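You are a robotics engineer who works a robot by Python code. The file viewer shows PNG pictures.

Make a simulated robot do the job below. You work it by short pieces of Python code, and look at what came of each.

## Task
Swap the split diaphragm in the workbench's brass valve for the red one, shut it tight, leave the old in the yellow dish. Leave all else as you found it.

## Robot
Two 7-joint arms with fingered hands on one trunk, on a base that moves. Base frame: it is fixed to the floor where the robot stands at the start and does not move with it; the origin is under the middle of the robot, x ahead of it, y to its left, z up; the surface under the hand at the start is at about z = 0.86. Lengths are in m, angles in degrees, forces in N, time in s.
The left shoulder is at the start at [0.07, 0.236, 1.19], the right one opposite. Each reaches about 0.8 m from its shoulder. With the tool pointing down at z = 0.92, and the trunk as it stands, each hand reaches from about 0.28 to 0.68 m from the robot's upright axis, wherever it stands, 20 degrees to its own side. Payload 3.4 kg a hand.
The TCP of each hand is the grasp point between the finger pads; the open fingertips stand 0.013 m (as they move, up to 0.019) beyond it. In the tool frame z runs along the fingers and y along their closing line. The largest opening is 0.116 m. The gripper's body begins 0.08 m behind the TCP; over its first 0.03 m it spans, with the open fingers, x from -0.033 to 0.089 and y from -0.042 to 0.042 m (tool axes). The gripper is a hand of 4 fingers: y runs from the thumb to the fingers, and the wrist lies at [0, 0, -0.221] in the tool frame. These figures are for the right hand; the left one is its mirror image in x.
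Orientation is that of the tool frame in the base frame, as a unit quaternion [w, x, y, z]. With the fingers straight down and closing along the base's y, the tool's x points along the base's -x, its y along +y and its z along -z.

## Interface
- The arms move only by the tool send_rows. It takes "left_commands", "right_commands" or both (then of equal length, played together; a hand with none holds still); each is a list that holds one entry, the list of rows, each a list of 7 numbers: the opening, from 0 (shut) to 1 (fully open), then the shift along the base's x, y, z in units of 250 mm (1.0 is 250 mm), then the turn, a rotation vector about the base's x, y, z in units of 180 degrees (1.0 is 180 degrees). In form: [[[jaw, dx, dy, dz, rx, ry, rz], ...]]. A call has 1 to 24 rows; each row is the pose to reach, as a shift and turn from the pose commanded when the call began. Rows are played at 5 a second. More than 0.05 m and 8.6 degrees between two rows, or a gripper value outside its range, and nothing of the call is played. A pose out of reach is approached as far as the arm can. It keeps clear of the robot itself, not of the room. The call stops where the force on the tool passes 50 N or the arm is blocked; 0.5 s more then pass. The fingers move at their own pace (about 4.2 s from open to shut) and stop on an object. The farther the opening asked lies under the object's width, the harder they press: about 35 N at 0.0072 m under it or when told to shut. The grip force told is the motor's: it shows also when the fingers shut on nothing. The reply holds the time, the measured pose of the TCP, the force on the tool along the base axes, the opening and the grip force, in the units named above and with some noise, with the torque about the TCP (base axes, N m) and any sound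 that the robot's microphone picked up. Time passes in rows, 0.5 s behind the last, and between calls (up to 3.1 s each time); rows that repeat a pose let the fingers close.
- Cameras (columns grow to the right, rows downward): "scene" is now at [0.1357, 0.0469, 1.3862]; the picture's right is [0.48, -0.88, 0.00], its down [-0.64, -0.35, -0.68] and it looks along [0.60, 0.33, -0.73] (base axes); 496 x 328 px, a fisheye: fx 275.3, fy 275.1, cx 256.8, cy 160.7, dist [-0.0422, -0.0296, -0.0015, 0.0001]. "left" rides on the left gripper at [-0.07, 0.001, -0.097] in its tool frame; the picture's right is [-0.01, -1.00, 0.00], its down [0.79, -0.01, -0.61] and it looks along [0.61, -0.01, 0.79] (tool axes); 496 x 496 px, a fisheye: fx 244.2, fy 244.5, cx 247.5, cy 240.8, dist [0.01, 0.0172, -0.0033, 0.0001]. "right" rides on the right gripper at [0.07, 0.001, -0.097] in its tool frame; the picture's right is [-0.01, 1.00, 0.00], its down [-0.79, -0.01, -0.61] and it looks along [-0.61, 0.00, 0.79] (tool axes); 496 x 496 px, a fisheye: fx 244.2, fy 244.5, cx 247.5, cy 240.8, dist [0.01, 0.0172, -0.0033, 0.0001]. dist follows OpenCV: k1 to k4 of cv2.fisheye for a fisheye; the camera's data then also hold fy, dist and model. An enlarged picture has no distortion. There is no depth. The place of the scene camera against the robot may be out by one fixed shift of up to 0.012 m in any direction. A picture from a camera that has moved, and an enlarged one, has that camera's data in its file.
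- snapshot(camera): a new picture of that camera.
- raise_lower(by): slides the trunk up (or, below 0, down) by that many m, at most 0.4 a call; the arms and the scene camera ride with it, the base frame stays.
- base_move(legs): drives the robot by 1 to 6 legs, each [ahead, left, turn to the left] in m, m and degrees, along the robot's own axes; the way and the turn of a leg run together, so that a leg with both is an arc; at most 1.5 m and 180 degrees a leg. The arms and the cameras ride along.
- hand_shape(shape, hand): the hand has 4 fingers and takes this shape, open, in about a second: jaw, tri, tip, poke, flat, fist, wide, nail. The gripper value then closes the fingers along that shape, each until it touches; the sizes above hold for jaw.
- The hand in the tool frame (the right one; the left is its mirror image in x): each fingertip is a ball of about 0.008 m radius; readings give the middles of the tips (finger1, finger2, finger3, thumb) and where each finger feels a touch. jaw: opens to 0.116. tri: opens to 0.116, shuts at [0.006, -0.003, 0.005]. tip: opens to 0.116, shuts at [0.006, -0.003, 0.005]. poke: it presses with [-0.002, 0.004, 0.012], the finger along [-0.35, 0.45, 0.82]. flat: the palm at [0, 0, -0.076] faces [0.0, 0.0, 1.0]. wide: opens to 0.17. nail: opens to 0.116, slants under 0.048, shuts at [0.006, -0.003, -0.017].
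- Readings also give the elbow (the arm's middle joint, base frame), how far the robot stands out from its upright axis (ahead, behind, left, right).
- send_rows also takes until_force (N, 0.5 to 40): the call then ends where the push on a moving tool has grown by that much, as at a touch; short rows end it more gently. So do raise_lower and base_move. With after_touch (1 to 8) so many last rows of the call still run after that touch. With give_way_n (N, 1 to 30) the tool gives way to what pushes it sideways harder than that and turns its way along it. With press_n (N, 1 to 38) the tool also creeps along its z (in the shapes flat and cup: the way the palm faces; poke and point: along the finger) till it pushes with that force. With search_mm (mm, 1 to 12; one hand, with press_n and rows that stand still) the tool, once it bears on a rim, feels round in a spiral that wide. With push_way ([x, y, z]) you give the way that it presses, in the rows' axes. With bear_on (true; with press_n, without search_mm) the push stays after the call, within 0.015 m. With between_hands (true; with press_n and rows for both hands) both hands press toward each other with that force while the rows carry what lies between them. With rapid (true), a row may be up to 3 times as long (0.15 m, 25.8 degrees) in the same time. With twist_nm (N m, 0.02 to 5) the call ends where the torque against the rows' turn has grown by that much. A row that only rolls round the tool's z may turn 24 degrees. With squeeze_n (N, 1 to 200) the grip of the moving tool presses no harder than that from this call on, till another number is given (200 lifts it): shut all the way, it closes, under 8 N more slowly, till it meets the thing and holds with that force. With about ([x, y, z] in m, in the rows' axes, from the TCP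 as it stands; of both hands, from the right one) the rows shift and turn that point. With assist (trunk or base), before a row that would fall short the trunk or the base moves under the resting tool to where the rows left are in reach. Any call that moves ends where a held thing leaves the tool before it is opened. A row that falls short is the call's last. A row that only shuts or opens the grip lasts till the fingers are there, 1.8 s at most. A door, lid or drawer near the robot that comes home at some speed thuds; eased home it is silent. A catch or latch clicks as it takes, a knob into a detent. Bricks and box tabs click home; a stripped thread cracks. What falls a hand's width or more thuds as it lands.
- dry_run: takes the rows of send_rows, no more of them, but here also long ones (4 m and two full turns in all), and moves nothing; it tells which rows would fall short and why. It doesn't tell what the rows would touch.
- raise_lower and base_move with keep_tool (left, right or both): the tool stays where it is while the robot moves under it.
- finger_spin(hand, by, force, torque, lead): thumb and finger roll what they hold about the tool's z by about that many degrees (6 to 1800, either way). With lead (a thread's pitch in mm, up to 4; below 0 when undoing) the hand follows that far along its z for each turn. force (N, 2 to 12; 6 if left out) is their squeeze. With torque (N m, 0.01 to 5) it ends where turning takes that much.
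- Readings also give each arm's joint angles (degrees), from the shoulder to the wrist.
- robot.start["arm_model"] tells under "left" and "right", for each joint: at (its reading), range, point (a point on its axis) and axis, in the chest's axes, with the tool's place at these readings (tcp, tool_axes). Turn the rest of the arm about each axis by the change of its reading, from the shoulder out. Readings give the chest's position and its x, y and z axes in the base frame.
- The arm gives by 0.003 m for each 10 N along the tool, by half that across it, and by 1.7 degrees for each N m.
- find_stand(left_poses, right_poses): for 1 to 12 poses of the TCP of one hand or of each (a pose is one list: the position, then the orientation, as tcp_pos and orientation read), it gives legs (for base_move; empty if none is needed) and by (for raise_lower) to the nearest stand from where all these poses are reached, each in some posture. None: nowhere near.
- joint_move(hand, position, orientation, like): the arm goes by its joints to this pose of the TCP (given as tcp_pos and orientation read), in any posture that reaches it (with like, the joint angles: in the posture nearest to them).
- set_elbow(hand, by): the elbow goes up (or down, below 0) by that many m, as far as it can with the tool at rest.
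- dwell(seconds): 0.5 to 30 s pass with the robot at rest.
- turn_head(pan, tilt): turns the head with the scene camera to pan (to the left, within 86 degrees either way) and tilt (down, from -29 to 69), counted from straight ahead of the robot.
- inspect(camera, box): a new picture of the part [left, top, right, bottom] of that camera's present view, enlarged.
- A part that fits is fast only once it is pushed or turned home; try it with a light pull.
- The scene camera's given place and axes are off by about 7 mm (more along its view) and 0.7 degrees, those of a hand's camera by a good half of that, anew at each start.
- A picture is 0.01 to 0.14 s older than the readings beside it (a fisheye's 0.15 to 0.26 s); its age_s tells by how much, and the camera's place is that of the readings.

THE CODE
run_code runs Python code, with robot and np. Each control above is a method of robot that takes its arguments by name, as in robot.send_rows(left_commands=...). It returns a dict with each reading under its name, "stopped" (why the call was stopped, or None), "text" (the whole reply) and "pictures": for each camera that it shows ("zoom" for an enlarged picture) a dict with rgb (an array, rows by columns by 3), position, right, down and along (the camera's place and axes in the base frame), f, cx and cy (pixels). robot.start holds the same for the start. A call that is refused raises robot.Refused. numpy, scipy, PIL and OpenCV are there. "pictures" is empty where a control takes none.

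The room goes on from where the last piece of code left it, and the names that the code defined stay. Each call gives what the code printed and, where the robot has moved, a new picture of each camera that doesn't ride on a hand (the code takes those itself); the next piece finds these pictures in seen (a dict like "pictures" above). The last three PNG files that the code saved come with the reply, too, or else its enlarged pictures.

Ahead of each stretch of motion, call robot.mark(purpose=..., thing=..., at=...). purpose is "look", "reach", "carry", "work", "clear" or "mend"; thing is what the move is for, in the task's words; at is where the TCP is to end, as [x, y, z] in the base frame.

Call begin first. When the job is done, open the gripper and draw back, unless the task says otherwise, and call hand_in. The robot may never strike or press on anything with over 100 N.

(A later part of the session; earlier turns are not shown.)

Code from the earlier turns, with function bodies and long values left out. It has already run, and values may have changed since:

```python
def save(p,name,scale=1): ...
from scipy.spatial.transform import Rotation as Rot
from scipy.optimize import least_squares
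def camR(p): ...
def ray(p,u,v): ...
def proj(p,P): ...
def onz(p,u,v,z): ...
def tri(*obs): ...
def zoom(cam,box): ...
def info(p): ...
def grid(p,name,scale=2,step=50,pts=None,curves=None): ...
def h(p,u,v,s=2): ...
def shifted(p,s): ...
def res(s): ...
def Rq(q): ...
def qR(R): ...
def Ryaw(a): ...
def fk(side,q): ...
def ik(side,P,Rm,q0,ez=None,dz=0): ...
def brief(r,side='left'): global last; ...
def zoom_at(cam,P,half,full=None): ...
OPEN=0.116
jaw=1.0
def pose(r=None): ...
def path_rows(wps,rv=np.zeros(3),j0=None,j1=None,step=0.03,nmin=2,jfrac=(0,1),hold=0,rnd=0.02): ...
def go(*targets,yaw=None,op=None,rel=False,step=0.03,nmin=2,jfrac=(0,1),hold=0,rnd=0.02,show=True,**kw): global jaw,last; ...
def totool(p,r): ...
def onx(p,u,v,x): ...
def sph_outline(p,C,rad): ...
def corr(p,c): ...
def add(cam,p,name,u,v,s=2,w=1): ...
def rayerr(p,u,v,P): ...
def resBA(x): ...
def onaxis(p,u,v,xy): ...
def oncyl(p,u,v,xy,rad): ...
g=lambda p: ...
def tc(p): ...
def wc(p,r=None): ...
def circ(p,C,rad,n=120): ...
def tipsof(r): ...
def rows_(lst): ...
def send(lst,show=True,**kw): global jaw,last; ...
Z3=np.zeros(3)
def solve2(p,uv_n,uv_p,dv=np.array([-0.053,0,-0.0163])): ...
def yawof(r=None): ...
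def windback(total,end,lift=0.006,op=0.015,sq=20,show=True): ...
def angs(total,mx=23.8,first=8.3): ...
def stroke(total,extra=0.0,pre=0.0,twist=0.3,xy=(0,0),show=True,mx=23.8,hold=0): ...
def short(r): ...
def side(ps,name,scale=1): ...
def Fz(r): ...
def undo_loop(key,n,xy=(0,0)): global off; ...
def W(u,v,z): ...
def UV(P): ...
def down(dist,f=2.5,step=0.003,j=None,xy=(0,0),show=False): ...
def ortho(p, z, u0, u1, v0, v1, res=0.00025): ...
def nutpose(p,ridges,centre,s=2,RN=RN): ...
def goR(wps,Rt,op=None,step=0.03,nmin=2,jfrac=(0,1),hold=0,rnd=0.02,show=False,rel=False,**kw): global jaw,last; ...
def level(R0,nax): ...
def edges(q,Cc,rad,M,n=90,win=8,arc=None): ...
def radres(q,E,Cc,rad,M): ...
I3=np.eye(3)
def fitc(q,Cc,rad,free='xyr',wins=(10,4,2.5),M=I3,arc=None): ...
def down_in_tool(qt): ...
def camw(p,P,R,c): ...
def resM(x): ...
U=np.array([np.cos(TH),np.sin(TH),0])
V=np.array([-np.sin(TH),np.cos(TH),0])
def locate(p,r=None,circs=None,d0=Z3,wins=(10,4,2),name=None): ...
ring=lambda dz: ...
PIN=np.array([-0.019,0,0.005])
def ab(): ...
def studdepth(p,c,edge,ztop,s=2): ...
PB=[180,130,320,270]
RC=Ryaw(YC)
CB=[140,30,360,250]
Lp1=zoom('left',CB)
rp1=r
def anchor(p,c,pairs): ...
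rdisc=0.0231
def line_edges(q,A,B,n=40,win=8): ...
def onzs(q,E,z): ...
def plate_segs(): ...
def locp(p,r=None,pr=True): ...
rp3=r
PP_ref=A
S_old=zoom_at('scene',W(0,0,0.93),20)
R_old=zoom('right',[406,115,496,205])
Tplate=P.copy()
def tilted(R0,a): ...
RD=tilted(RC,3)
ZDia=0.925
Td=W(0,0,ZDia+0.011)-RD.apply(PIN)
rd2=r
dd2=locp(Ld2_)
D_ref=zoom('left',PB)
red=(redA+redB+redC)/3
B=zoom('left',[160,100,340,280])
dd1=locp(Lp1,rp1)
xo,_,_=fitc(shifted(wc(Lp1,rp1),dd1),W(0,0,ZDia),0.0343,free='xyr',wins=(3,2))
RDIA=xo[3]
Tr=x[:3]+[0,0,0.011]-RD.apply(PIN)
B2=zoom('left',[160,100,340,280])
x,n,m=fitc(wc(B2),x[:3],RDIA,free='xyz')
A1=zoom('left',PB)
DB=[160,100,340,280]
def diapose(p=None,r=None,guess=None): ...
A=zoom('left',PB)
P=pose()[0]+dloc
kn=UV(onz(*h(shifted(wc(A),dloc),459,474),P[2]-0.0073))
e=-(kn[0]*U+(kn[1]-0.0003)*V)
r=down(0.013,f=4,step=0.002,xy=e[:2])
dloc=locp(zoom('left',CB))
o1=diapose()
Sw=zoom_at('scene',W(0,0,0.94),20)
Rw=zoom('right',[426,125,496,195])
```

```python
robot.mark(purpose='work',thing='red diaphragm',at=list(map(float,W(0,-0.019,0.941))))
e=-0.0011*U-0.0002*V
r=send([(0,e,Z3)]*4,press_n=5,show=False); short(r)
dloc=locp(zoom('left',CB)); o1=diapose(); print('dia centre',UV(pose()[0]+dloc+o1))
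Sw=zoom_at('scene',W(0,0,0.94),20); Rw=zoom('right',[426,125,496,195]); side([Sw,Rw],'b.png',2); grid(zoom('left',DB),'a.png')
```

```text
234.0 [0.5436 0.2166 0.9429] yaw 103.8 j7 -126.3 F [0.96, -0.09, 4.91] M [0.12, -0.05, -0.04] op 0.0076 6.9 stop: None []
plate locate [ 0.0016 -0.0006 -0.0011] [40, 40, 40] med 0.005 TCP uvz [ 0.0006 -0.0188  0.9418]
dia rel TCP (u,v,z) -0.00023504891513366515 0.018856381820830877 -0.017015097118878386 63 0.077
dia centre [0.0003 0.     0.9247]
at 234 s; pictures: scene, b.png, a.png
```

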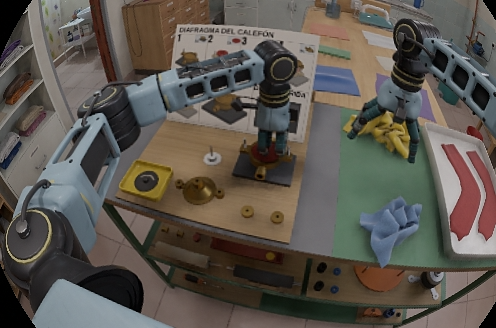

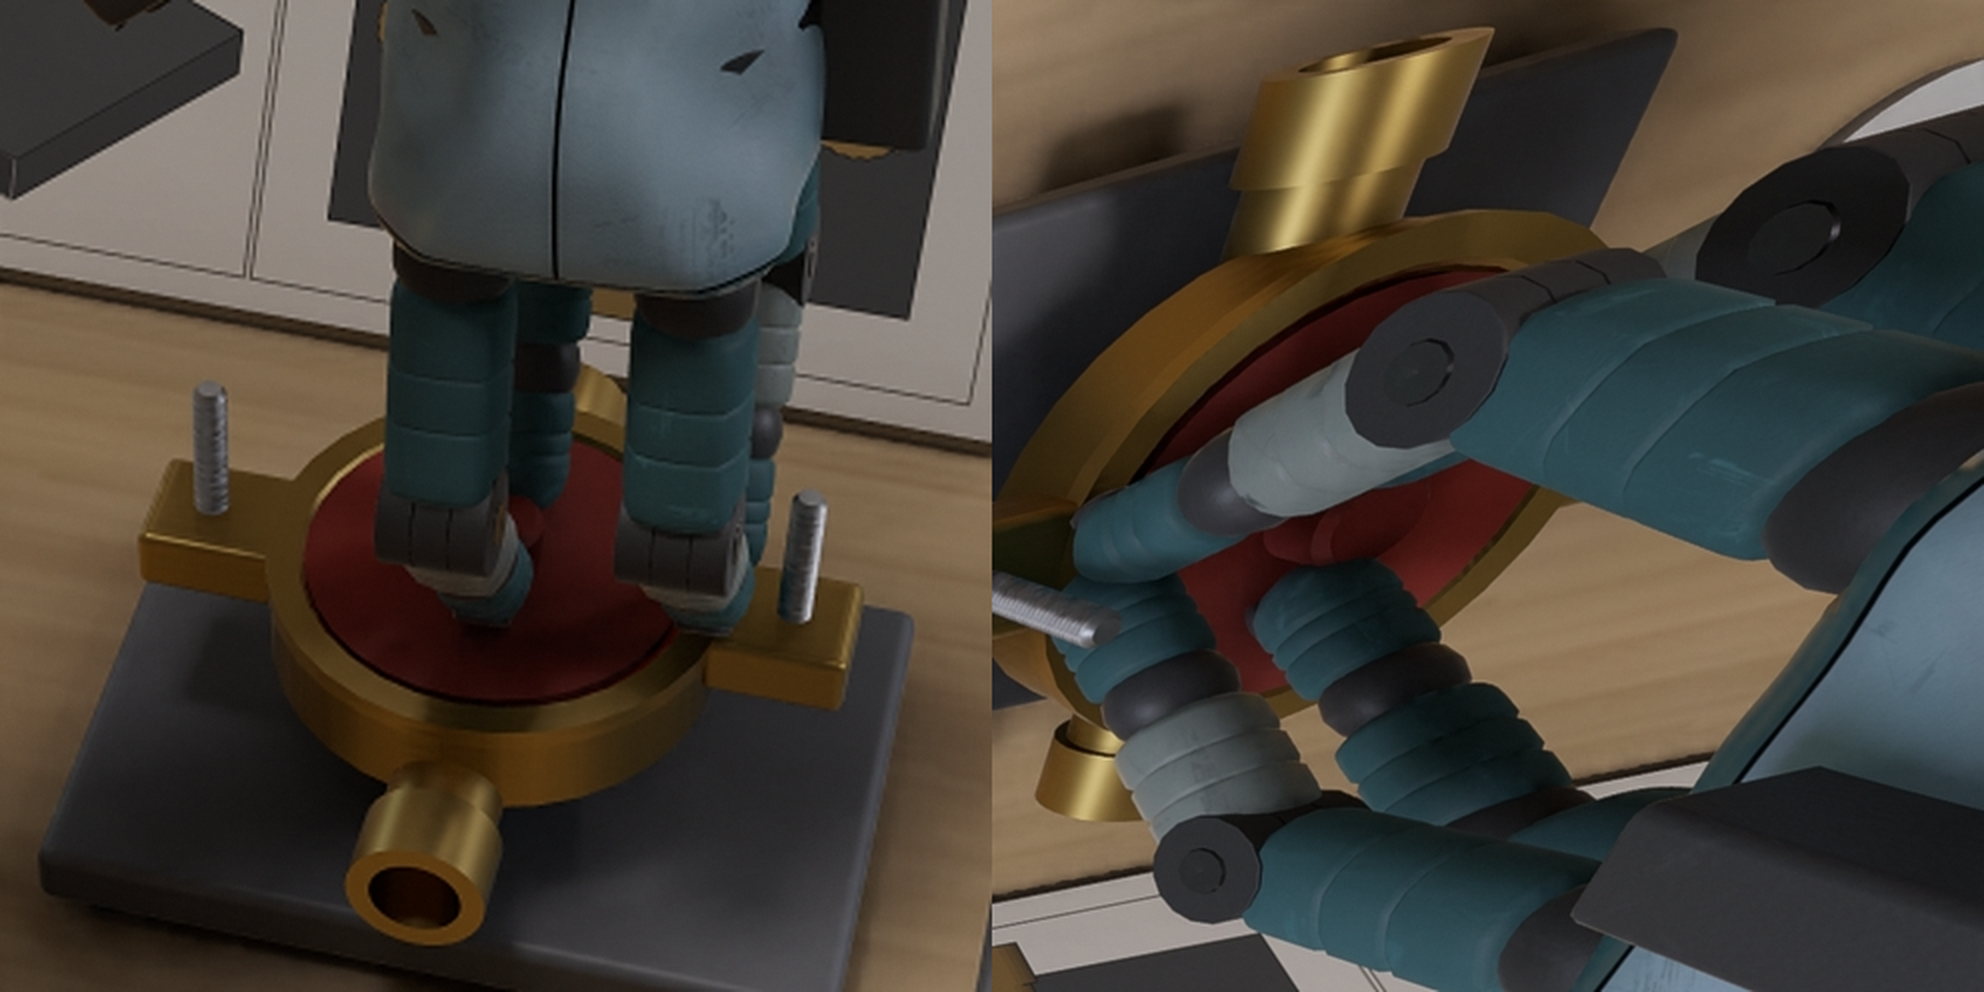

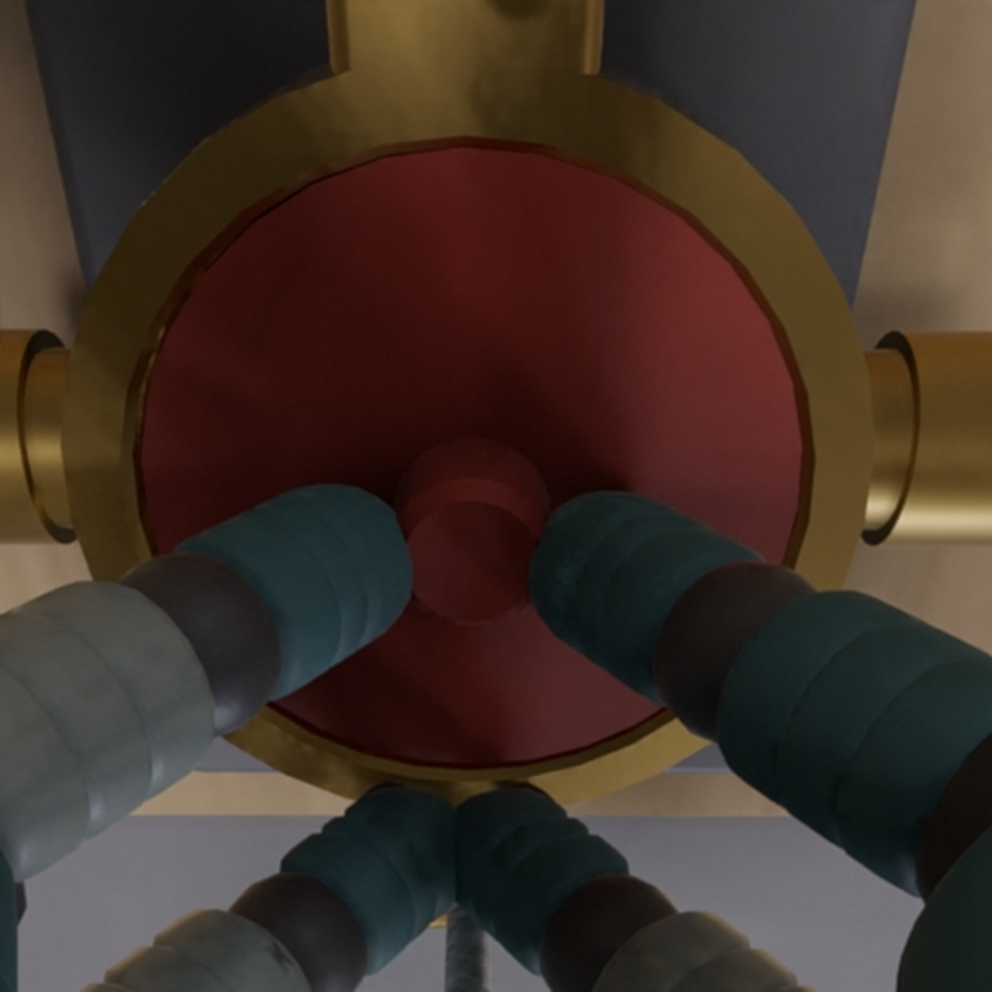

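```python
P,R=pose()
robot.mark(purpose='clear',thing='red diaphragm',at=list(map(float,P+[0,0,0.02])))
j=0.031/OPEN
r=send([(0,[0,0,0.0015],Z3),(j,[0,0,0.0022],Z3),(j,[0,0,0.0027],Z3),(j,[0,0,0.003],Z3),(j,[0,0,0.0033],Z3),(j,[0,0,0.008],Z3),(j,[0,0,0.022],Z3)],show=False); short(r)
Lr2=zoom('left',CB); dloc=locp(Lr2); Lr3=zoom('left',DB)
xr,n,m=fitc(shifted(wc(Lr2),dloc),W(0,0,ZDia),RDIA,free='xyz',wins=(4,2)); print('red seated',UV(xr[:3]),n,m)
grid(Lr3,'a.png',curves=[circ(shifted(wc(Lr3),dloc),W(0,0,0.9342),0.0066)]); rr3,dr3=r,dloc
robot.mark(purpose='reach',thing='pin plate',at=list(map(float,Tplate)))
r=goR([pose()[0]*[1,1,0]+[0,0,0.988],Tplate*[1,1,0]+[0,0,0.988],Tplate+[0,0,0.012]],RC,rnd=0.02,hold=1)
def platepose(p=None,r=None,dz=0.0,name=None):
    p=p or zoom('left',DB); P,R=pose(r); q=wc(p,r)
    x,n,m=fitc(q,P+R.apply([-0.019,0,0.0162+dz]),rdisc,free='xyz',wins=(14,5,2.5)); print('disc rel TCP (u,v,z) %.4f %.4f %.4f'%((x[:3]-P)@U,(x[:3]-P)@V,x[2]-P[2]),n,m)
    if name: grid(p,name,curves=[circ(q,x[:3],rdisc),circ(q,x[:3]+[0,0,0.012],0.0108),circ(q,x[:3]+[0,0,0.0445],0.0016,30)])
    return x[:3]-P
print('ref'); oref=platepose(PP_ref,rp3)
o2=platepose(dz=0.012,name='b.png')
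S_red=zoom_at('scene',W(0,0,0.93),20); R_red=zoom('right',[406,115,496,205]); side([S_old,S_red,R_old,R_red],'c.png')
```

```text
237.0 [0.5441 0.2178 0.9633] yaw 103.7 j7 -126.1 F [-0.1, 0.5, -0.4] M [0.0, -0.01, -0.01] op 0.0305 0.0 stop: None []
plate locate [ 0.0004 -0.0017 -0.0029] [40, 40, 40] med 0.026 TCP uvz [-0.     -0.0185  0.9604]
red seated [0.0001 0.0002 0.925 ] 66 0.06
239.5 [0.5055 0.3501 0.8994] yaw 104.2 j7 -138.5 F [0.0, 0.0, -0.1] M [-0.02, 0.0, 0.01] op 0.0305 0.1 stop: None []
ref
disc rel TCP (u,v,z) -0.0006 0.0196 -0.0140 44 0.054
disc rel TCP (u,v,z) -0.0017 0.0201 -0.0312 81 0.047
at 240 s; pictures: scene, a.png, b.png, c.png
```

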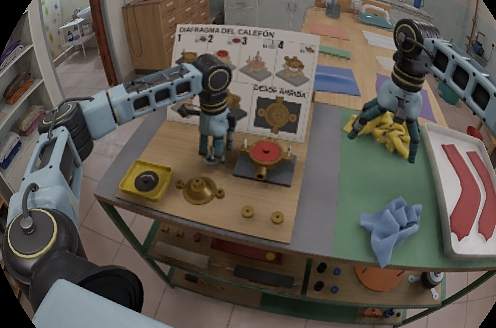

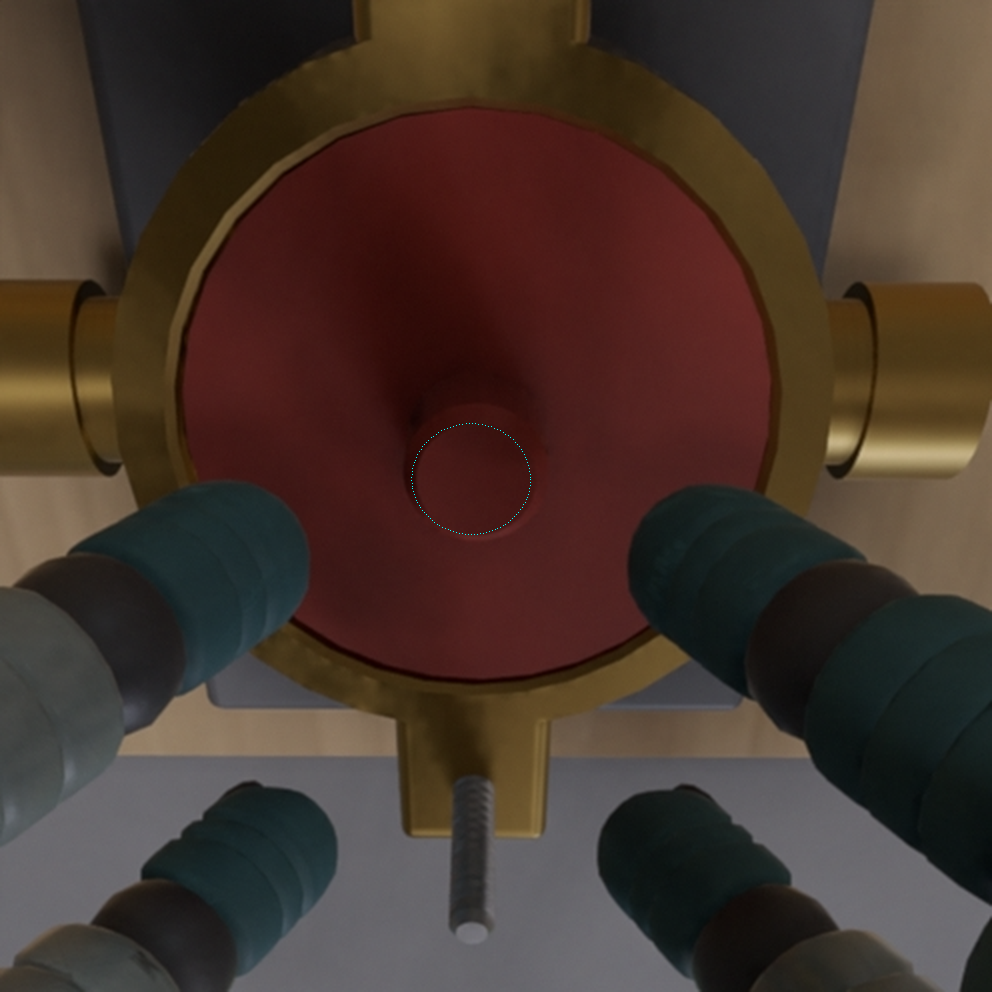

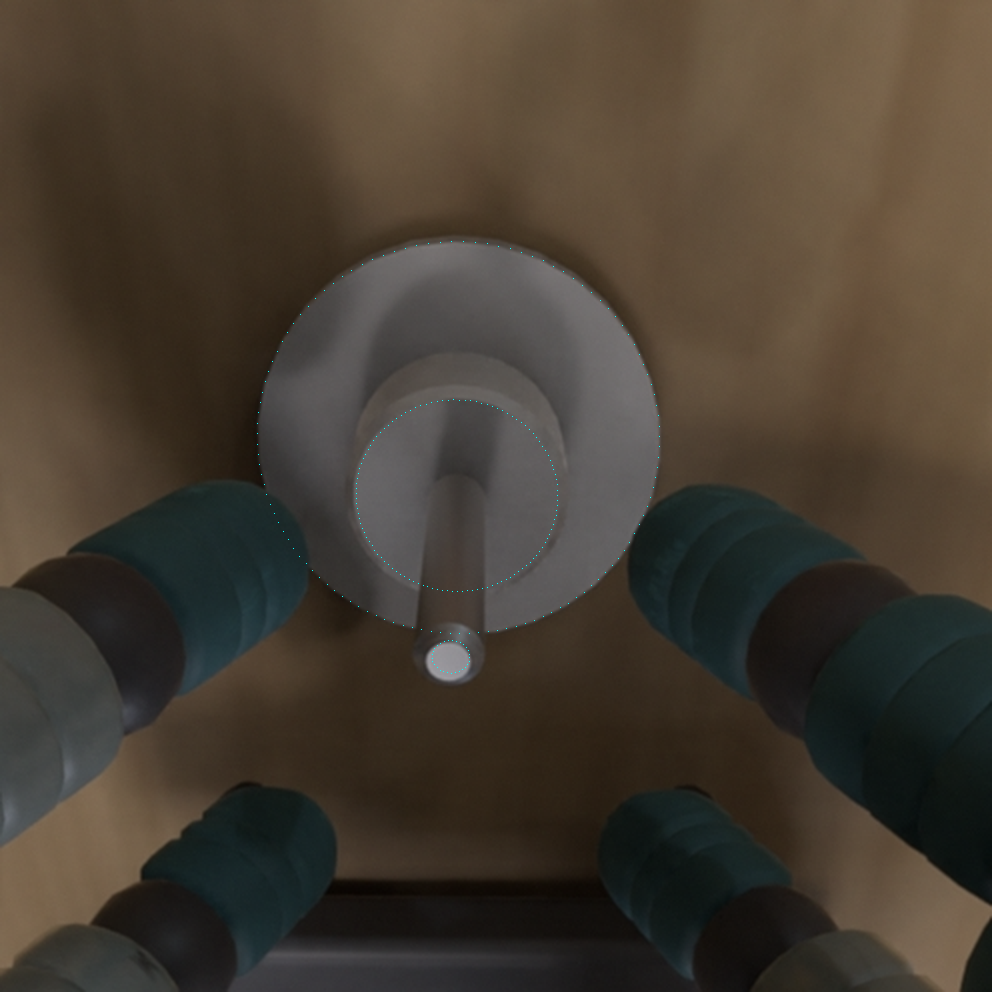

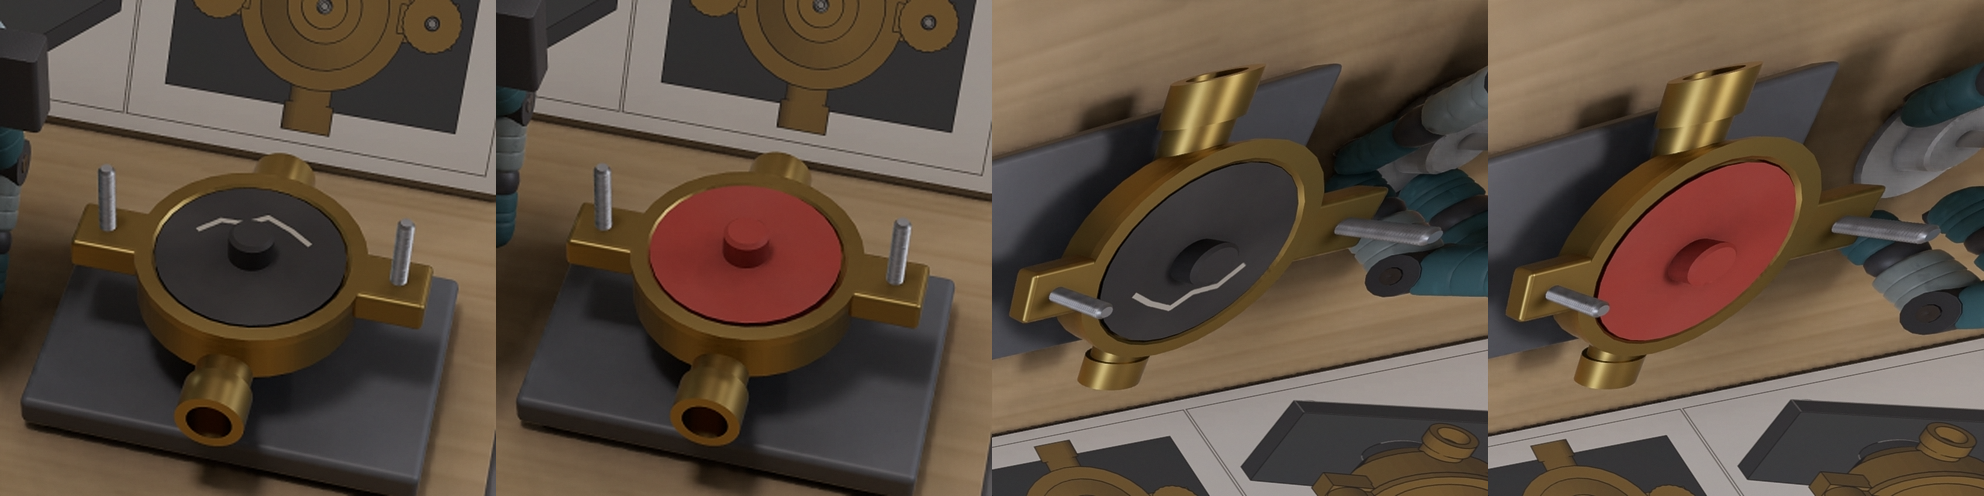

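```python
def blob(p,uv,rad=16,thr=None):
    g_=np.asarray(p['rgb']).astype(float).min(2); u,v=np.round(uv).astype(int); sub=g_[v-rad:v+rad+1,u-rad:u+rad+1]
    m=sub>(thr or (sub.max()*0.75)); jj,ii=np.meshgrid(np.arange(u-rad,u+rad+1),np.arange(v-rad,v+rad+1)); return np.array([jj[m].mean(),ii[m].mean()])
def platepose2(p,r,pin_uv,guess):
    P,R=pose(r); q=wc(p,r); x=np.array(guess,float)+P
    x[:2]=onz(q,*pin_uv,x[2]+0.0445)[:2]
    for w in (7,3):
        E=edges(q,x,rdisc,I3,win=w); a=onzs(q,E,x[2])-x; E=E[(a@V)<0.013]
        s=least_squares(lambda x:np.r_[radres(q,E,x,rdisc,I3)*3e3,(proj(q,x+[0,0,0.0445])-pin_uv)*2],x,x_scale=1e-3,loss='soft_l1'); x=s.x
    o=x-P; print('disc rel TCP (u,v,z) %.4f %.4f %.4f'%(o@U,o@V,o[2]),len(E),np.abs(s.fun).mean().round(2)); return o
oref=platepose2(PP_ref,rp3,h(None,443,793)[1:],V*0.0185-[0,0,0.016])
B=zoom('left',DB); o2=platepose2(B,last,h(None,448.5,661)[1:],o2)
want=V*0.0187+U*(-0.0002)+[0,0,oref[2]+0.0003]
d=o2-want; print(d)
r=goR([d],None,rel=True,op=0.03,nmin=3,hold=1,until_force=4)
B=zoom('left',PB); uv=blob(B,proj(wc(B),pose()[0]+want+[0,0,0.0445]),30); print(uv*2+.5); o2=platepose2(B,last,uv,want)
side([PP_ref,B],'a.png',2); side([R_old,R_red],'b.png',2)
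```

```text
disc rel TCP (u,v,z) -0.0008 0.0187 -0.0151 35 0.6
disc rel TCP (u,v,z) -0.0017 0.0201 -0.0312 52 0.26
[-0.0018  0.001  -0.0164]
241.1 [0.5032 0.3514 0.8836] yaw 104.2 j7 -138.8 F [0.1, 0.0, 0.6] M [0.03, 0.0, 0.03] op 0.0299 0.1 stop: stopped in row 4 (left hand): the force on the tool changed by as much as was asked; the commanded pose now lies on the row's line, as far along as the tool got []
[453.175  831.8281]
disc rel TCP (u,v,z) -0.0004 0.0177 -0.0132 39 0.41
at 241 s; pictures: scene, a.png, b.png
```

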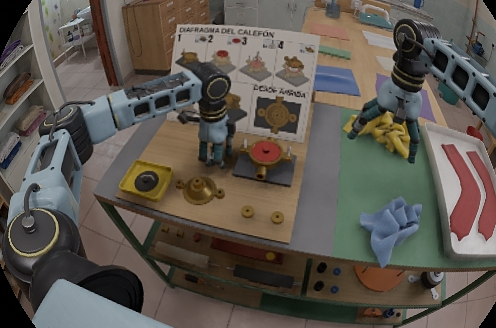

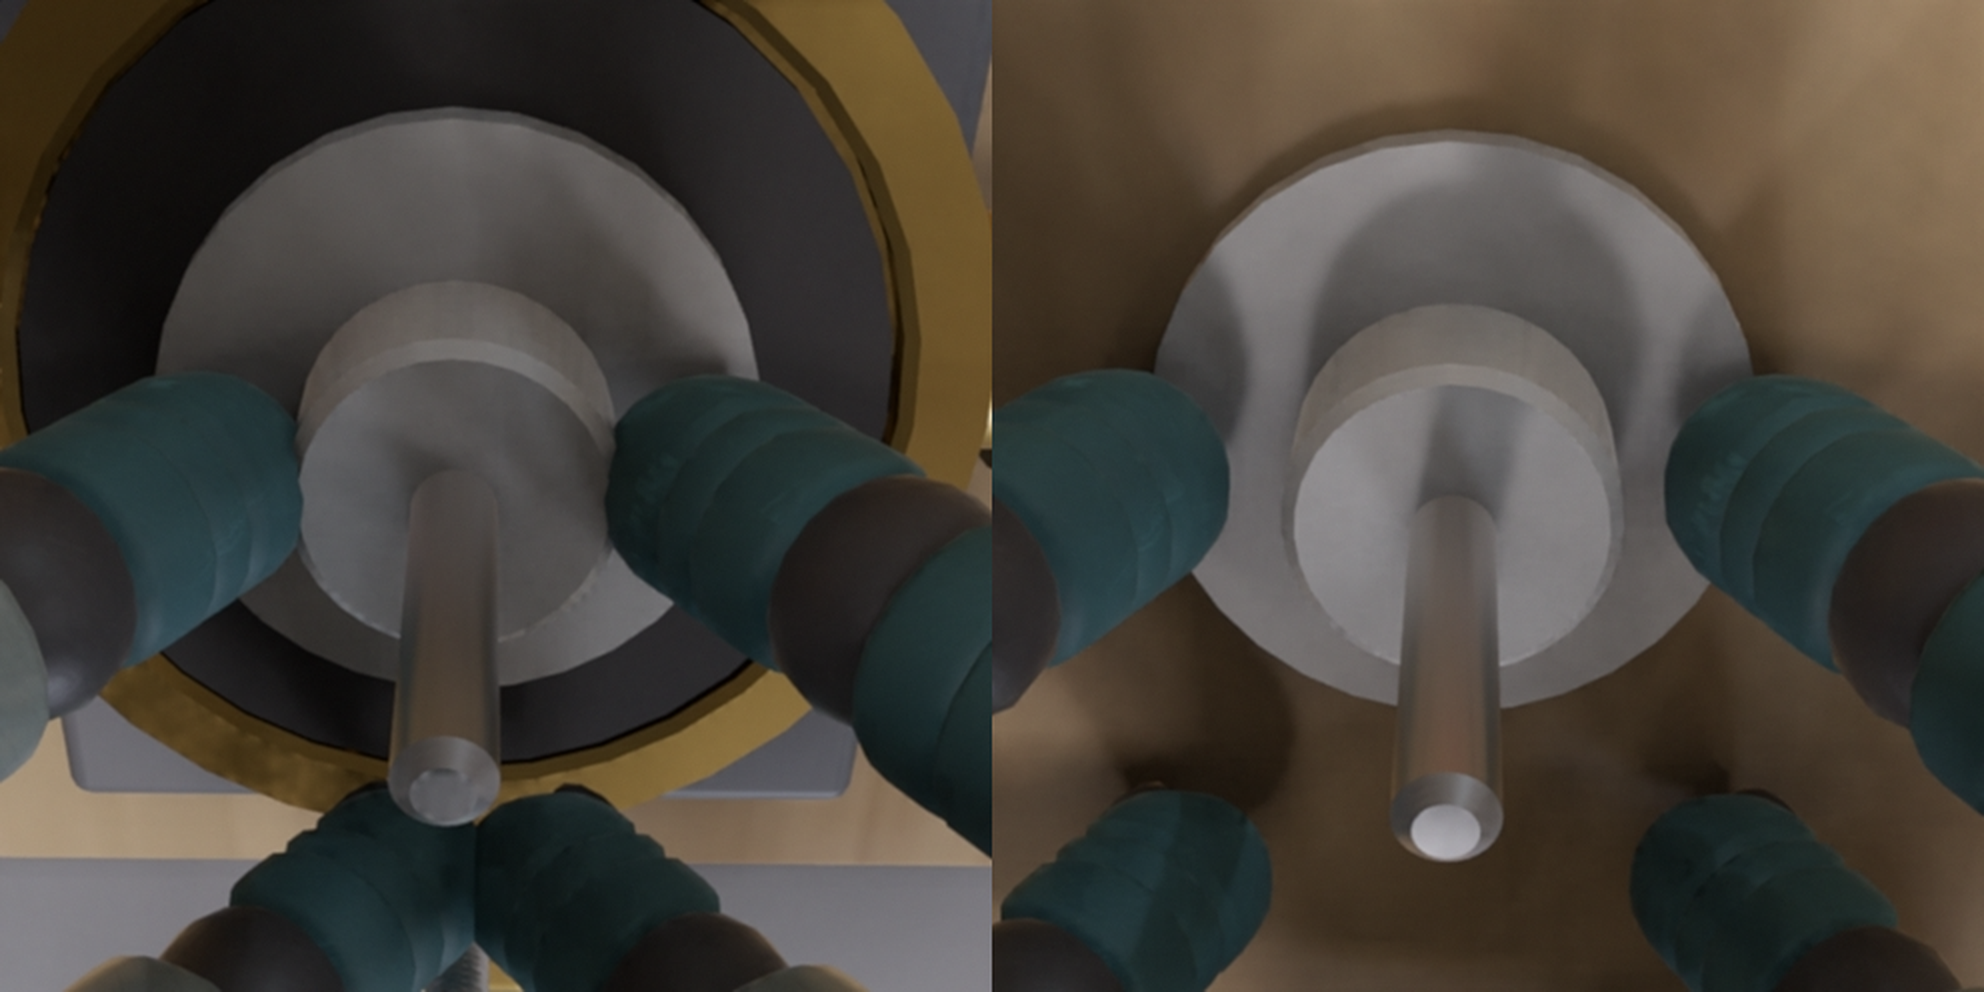

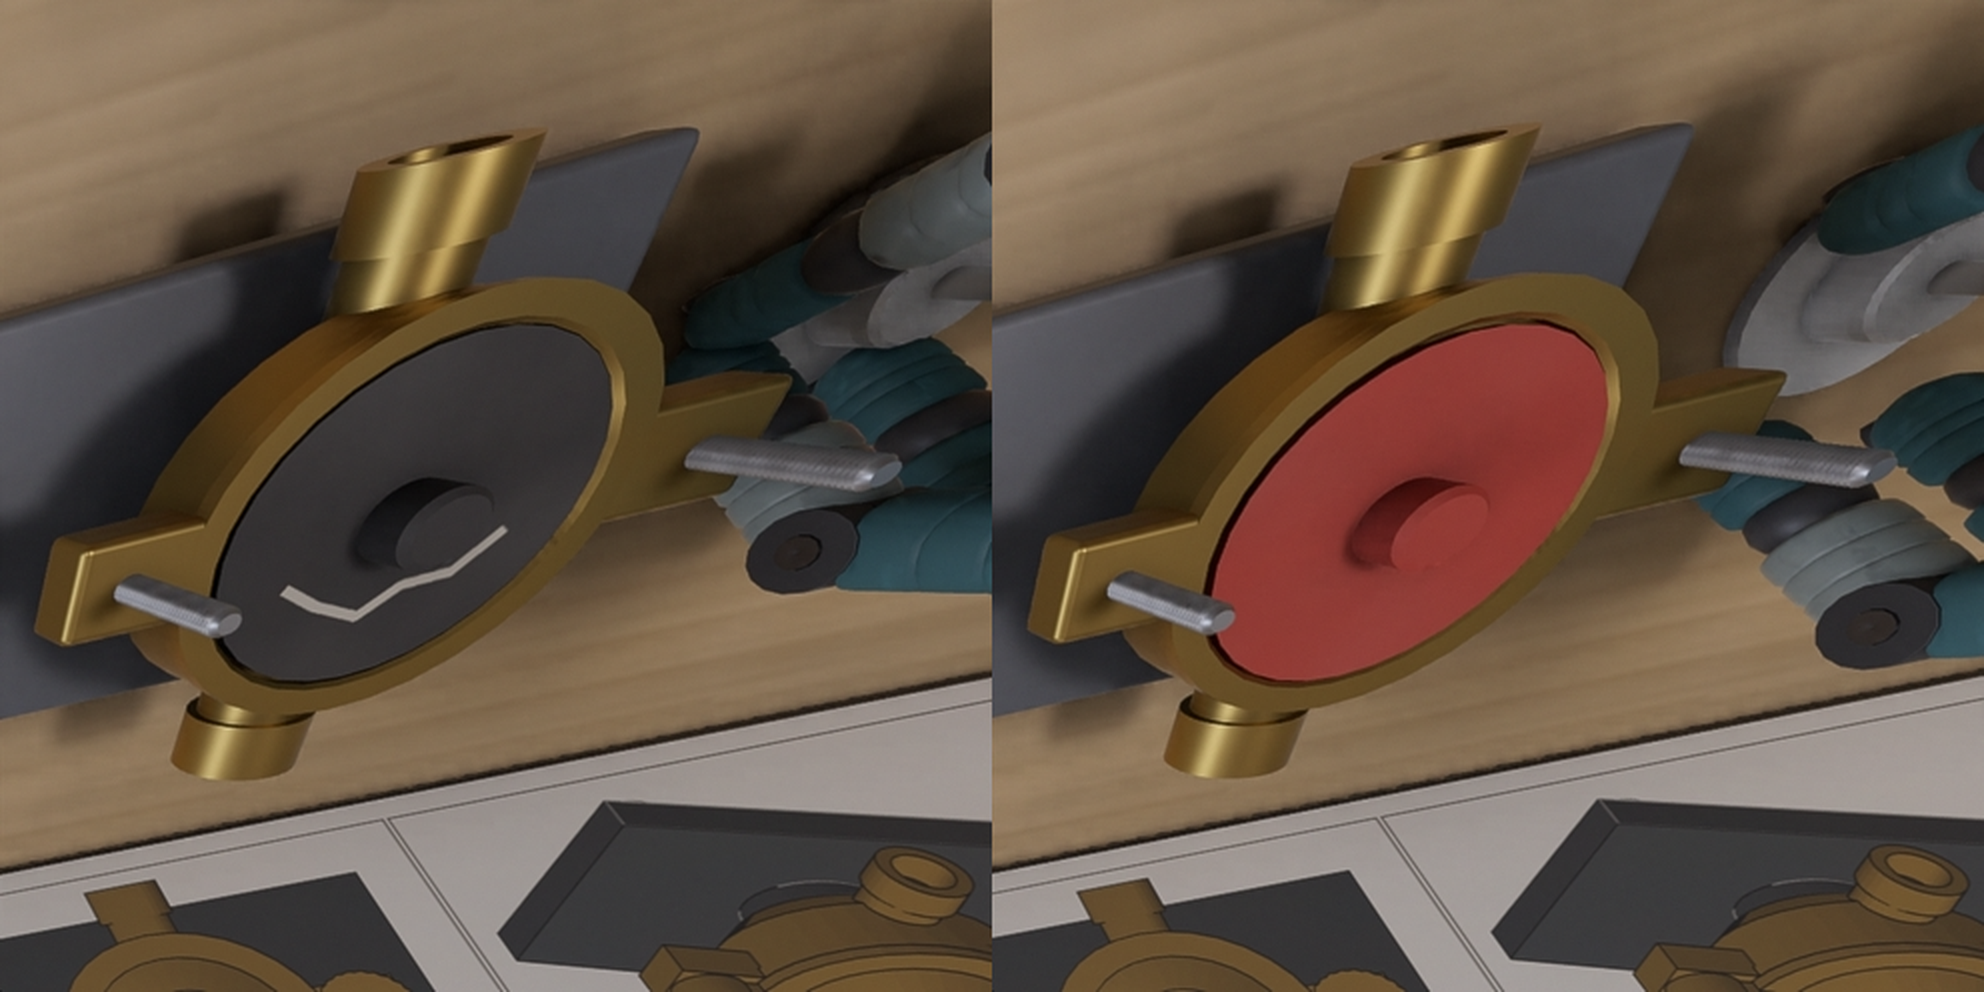

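```python
d=(o2-want)*[1,1,0]+[0,0,0.0024]
r=send([(jaw,d,Z3)],show=False); short(r)
B=zoom('left',PB); uv=blob(B,proj(wc(B),pose()[0]+want+[0,0,0.0445]),30); o2=platepose2(B,last,uv,want)
if -0.0158<o2[2]<-0.0143:
    r=send([(0,Z3,Z3)]*3,squeeze_n=7,show=False); short(r); print(r.get('left_touch'))
    B=zoom('left',PB); uv=blob(B,proj(wc(B),pose()[0]+want+[0,0,0.0445]),30); o2=platepose2(B,last,uv,want)
side([PP_ref,B],'a.png',2)
```

```text
241.8 [0.5031 0.351  0.887 ] yaw 104.2 j7 -138.6 F [-0.2, 0.9, -0.1] M [-0.02, 0.0, 0.0] op 0.0304 0.0 stop: None []
disc rel TCP (u,v,z) -0.0000 0.0184 -0.0152 39 0.46
244.4 [0.5031 0.351  0.8868] yaw 104.2 j7 -138.6 F [-0.01, 0.08, -0.23] M [-0.03, 0.02, -0.01] op 0.0115 7.4 stop: None []
[[-0.0173, 0.014, 0.0046], None, None, [-0.0187, -0.0098, 0.0036]]
disc rel TCP (u,v,z) -0.0024 0.0176 -0.0150 34 0.5
at 244 s; pictures: scene, a.png
```

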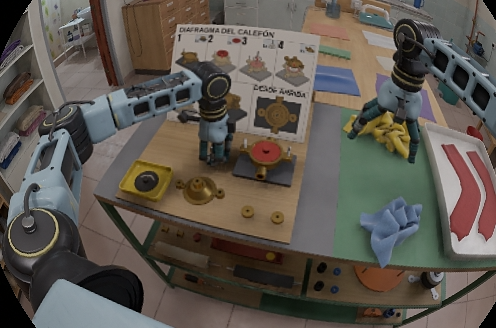

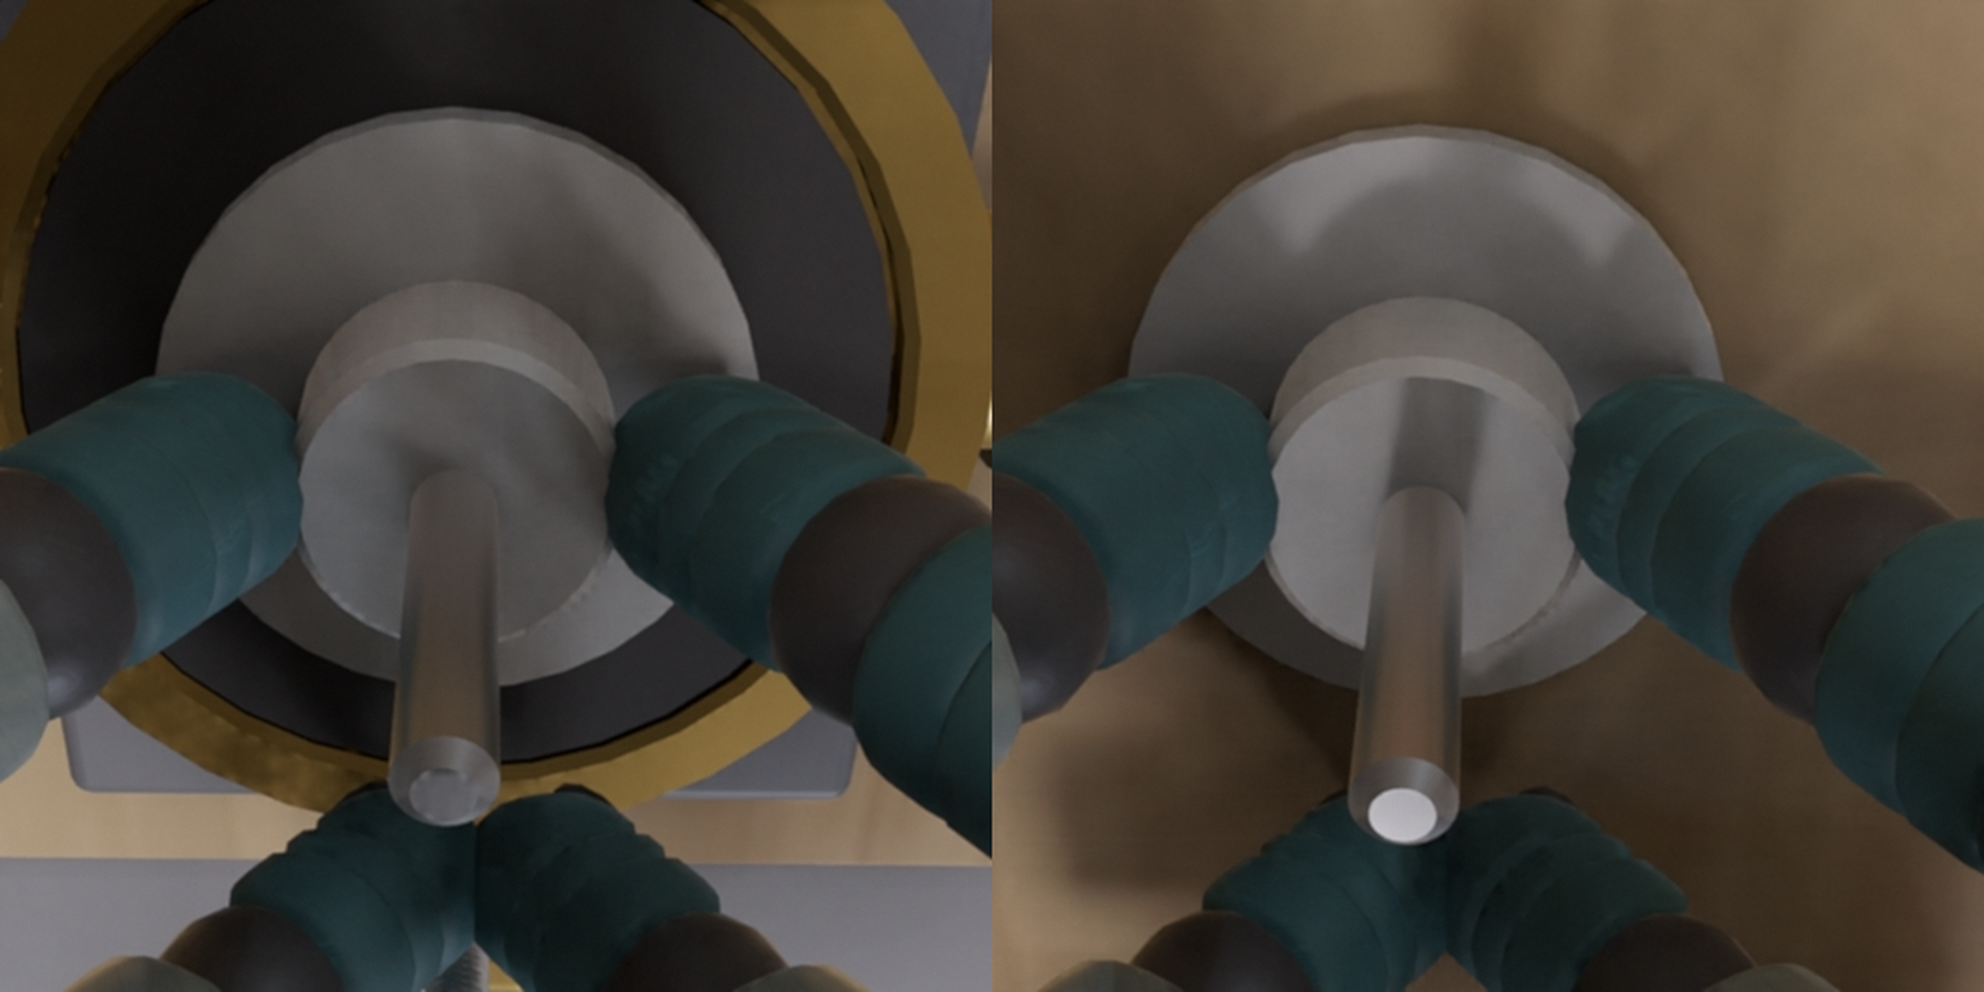

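```python
robot.mark(purpose='carry',thing='pin plate',at=list(map(float,W(0,-0.018,0.9445))))
r=send([(0,[0,0,z],Z3) for z in (0.002,0.006,0.014)],show=False); short(r); print(r.get('left_touch'))
A1=zoom('left',PB); uv1=blob(A1,uv,30); o3=platepose2(A1,last,uv1,o2)
if r.get('left_touch') and not r['stopped'] and np.linalg.norm(uv1-uv)<14:
    P,R=pose(); tgt=W(0.0003,0.0002,0)-o3*[1,1,0]+[0,0,0.959]
    r=goR([P*[1,1,0]+[0,0,0.993],tgt*[1,1,0]+[0,0,0.993],tgt],RC,step=0.024,rnd=0.02,hold=1)
    dloc=locp(zoom('left',CB))
    Sw=zoom_at('scene',W(0,0,0.94),20); Rw=zoom('right',[426,125,496,195]); side([Sw,Rw],'b.png',2)
B=zoom('left',PB); side([A1,B],'a.png',2)
```

```text
245.5 [0.5047 0.3494 0.9   ] yaw 104.2 j7 -138.5 F [0.3, 0.4, -0.1] M [-0.01, -0.01, 0.0] op 0.0122 7.5 stop: None []
[[-0.0183, 0.0141, 0.0044], None, None, [-0.0188, -0.0086, 0.004]]
disc rel TCP (u,v,z) -0.0042 0.0169 -0.0149 15 0.75
at 246 s; pictures: scene, a.png
```

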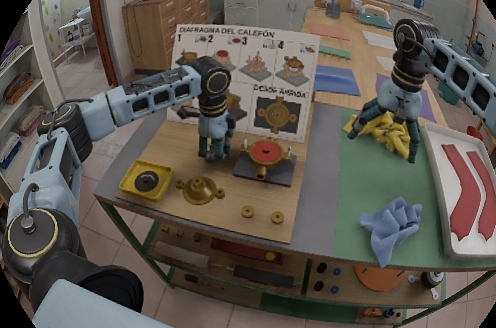

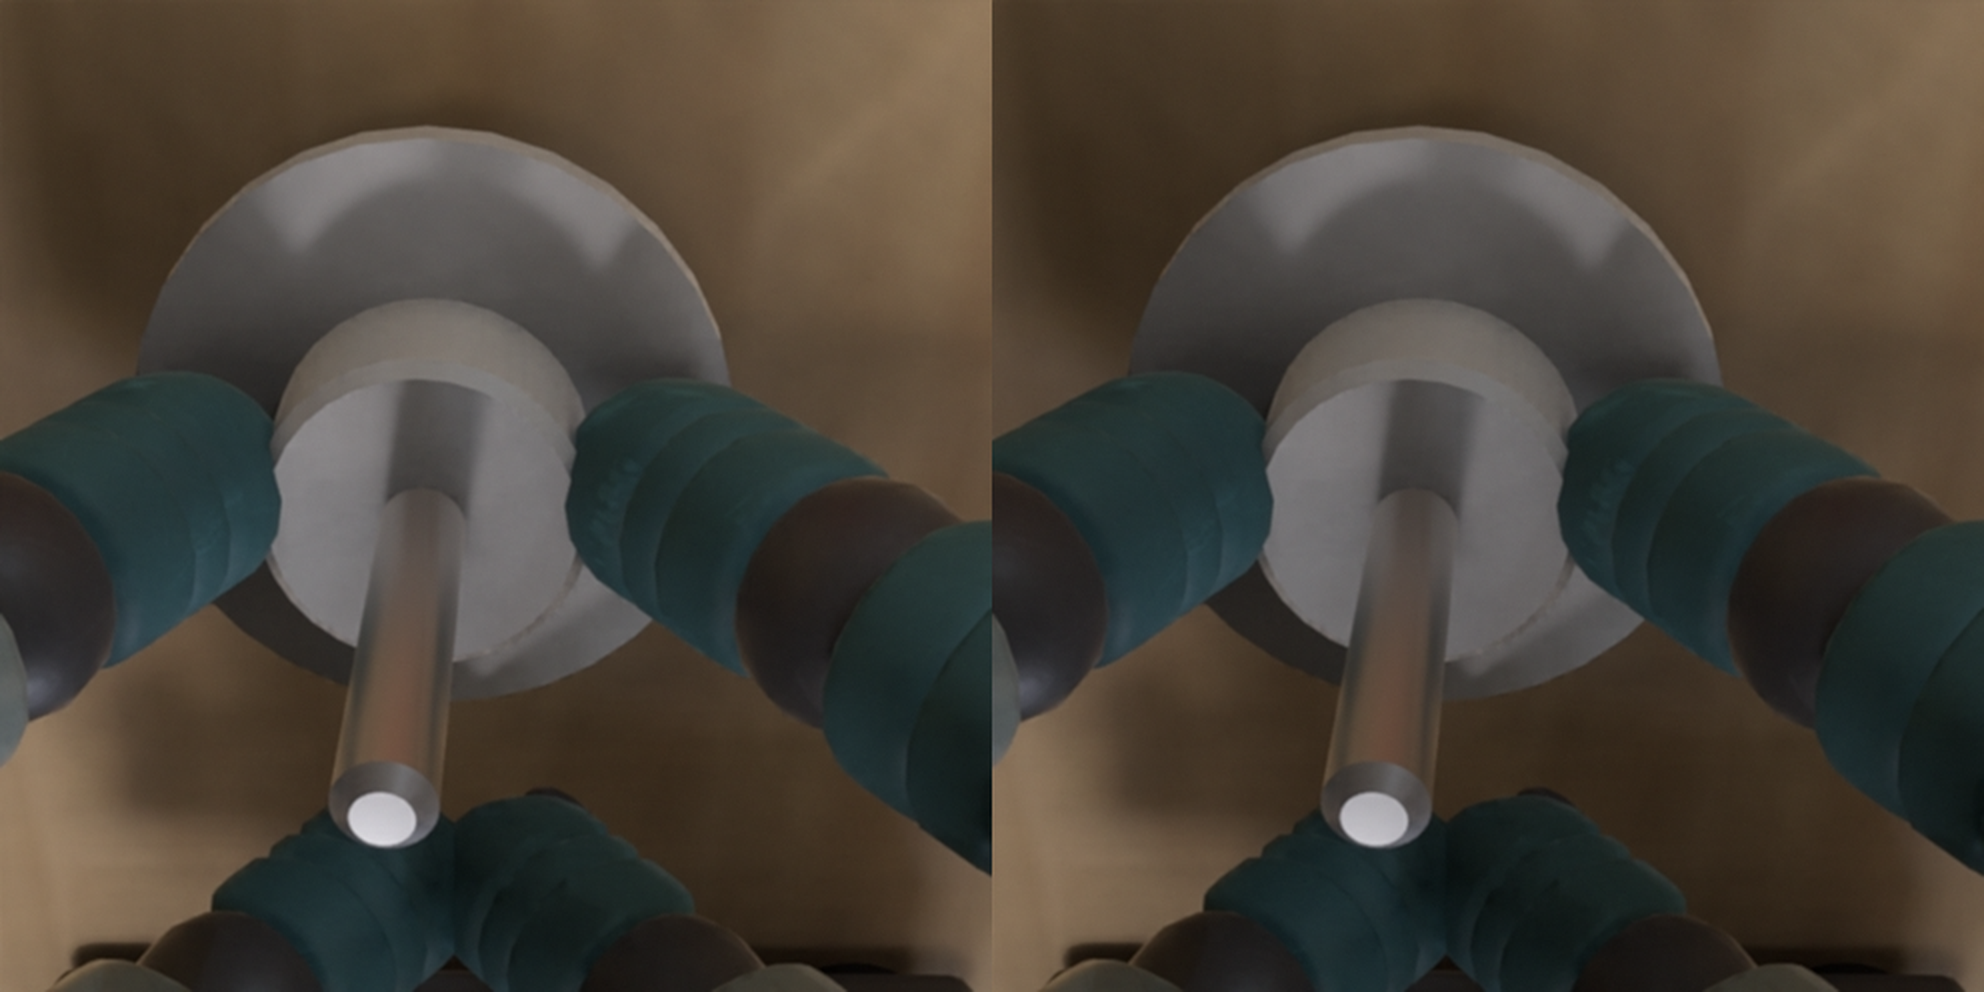

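```python
def platepose3(p,r,pin_uv,guess):
    P,R=pose(r); q=wc(p,r); x=np.r_[np.array(guess,float)+P,0,0]
    M=lambda x:Rot.from_rotvec([x[3],x[4],0]).as_matrix()
    for w in (8,3):
        E=edges(q,x[:3],rdisc,M(x),win=w); a=onzs(q,E,x[2])-x[:3]; E=E[(a@V)<0.013]
        s=least_squares(lambda x:np.r_[radres(q,E,x[:3],rdisc,M(x))*3e3,(proj(q,x[:3]+M(x)[:,2]*0.0445)-pin_uv)*2,(x[2]-P[2]-guess[2])*5e3],x,x_scale=[1e-3]*3+[.02]*2); x=s.x
    o=x[:3]-P; a=M(x)[:,2]; print('disc rel TCP (u,v,z) %.4f %.4f %.4f  lean u %.1f v %.1f'%(o@U,o@V,o[2],np.degrees(a@U),np.degrees(a@V)),len(E),np.abs(s.fun).mean().round(2)); return o,a
o3,a3=platepose3(A1,last,uv1,o2)
P,R=pose(); Rt=level(R,R.inv().apply(-a3)); ot=R.inv().apply(o3)
tgt=W(0.0003,0.0002,0.9435)-Rt.apply(ot)
r=goR([P*[1,1,0]+[0,0,0.993],tgt*[1,1,0]+[0,0,0.993],tgt],Rt,step=0.024,rnd=0.02,hold=1)
dloc=locp(zoom('left',CB)); B=zoom('left',PB); uv2=blob(B,uv1,30); o4,a4=platepose3(B,last,uv2,Rt.apply(ot)); print('disc at',UV(pose()[0]+dloc+o4))
Sw=zoom_at('scene',W(0,0,0.94),20); Rw=zoom('right',[426,125,496,195]); side([Sw,Rw],'b.png',2); side([A1,B],'a.png',2)
```

```text
disc rel TCP (u,v,z) -0.0025 0.0174 -0.0150  lean u -2.3 v -0.8 33 0.19
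248.6 [0.5458 0.2191 0.9602] yaw 104.2 j7 -127.0 F [0.8, 0.1, 0.0] M [0.0, 0.0, 0.04] op 0.0123 6.9 stop: None []
plate locate [ 0.0019 -0.0014  0.0015] [40, 40, 40] med 0.048 TCP uvz [ 0.0034 -0.0177  0.9617]
disc rel TCP (u,v,z) -0.0028 0.0174 -0.0152  lean u -0.6 v 1.8 30 0.4
disc at [ 0.0006 -0.0003  0.9465]
at 249 s; pictures: scene, b.png, a.png
```

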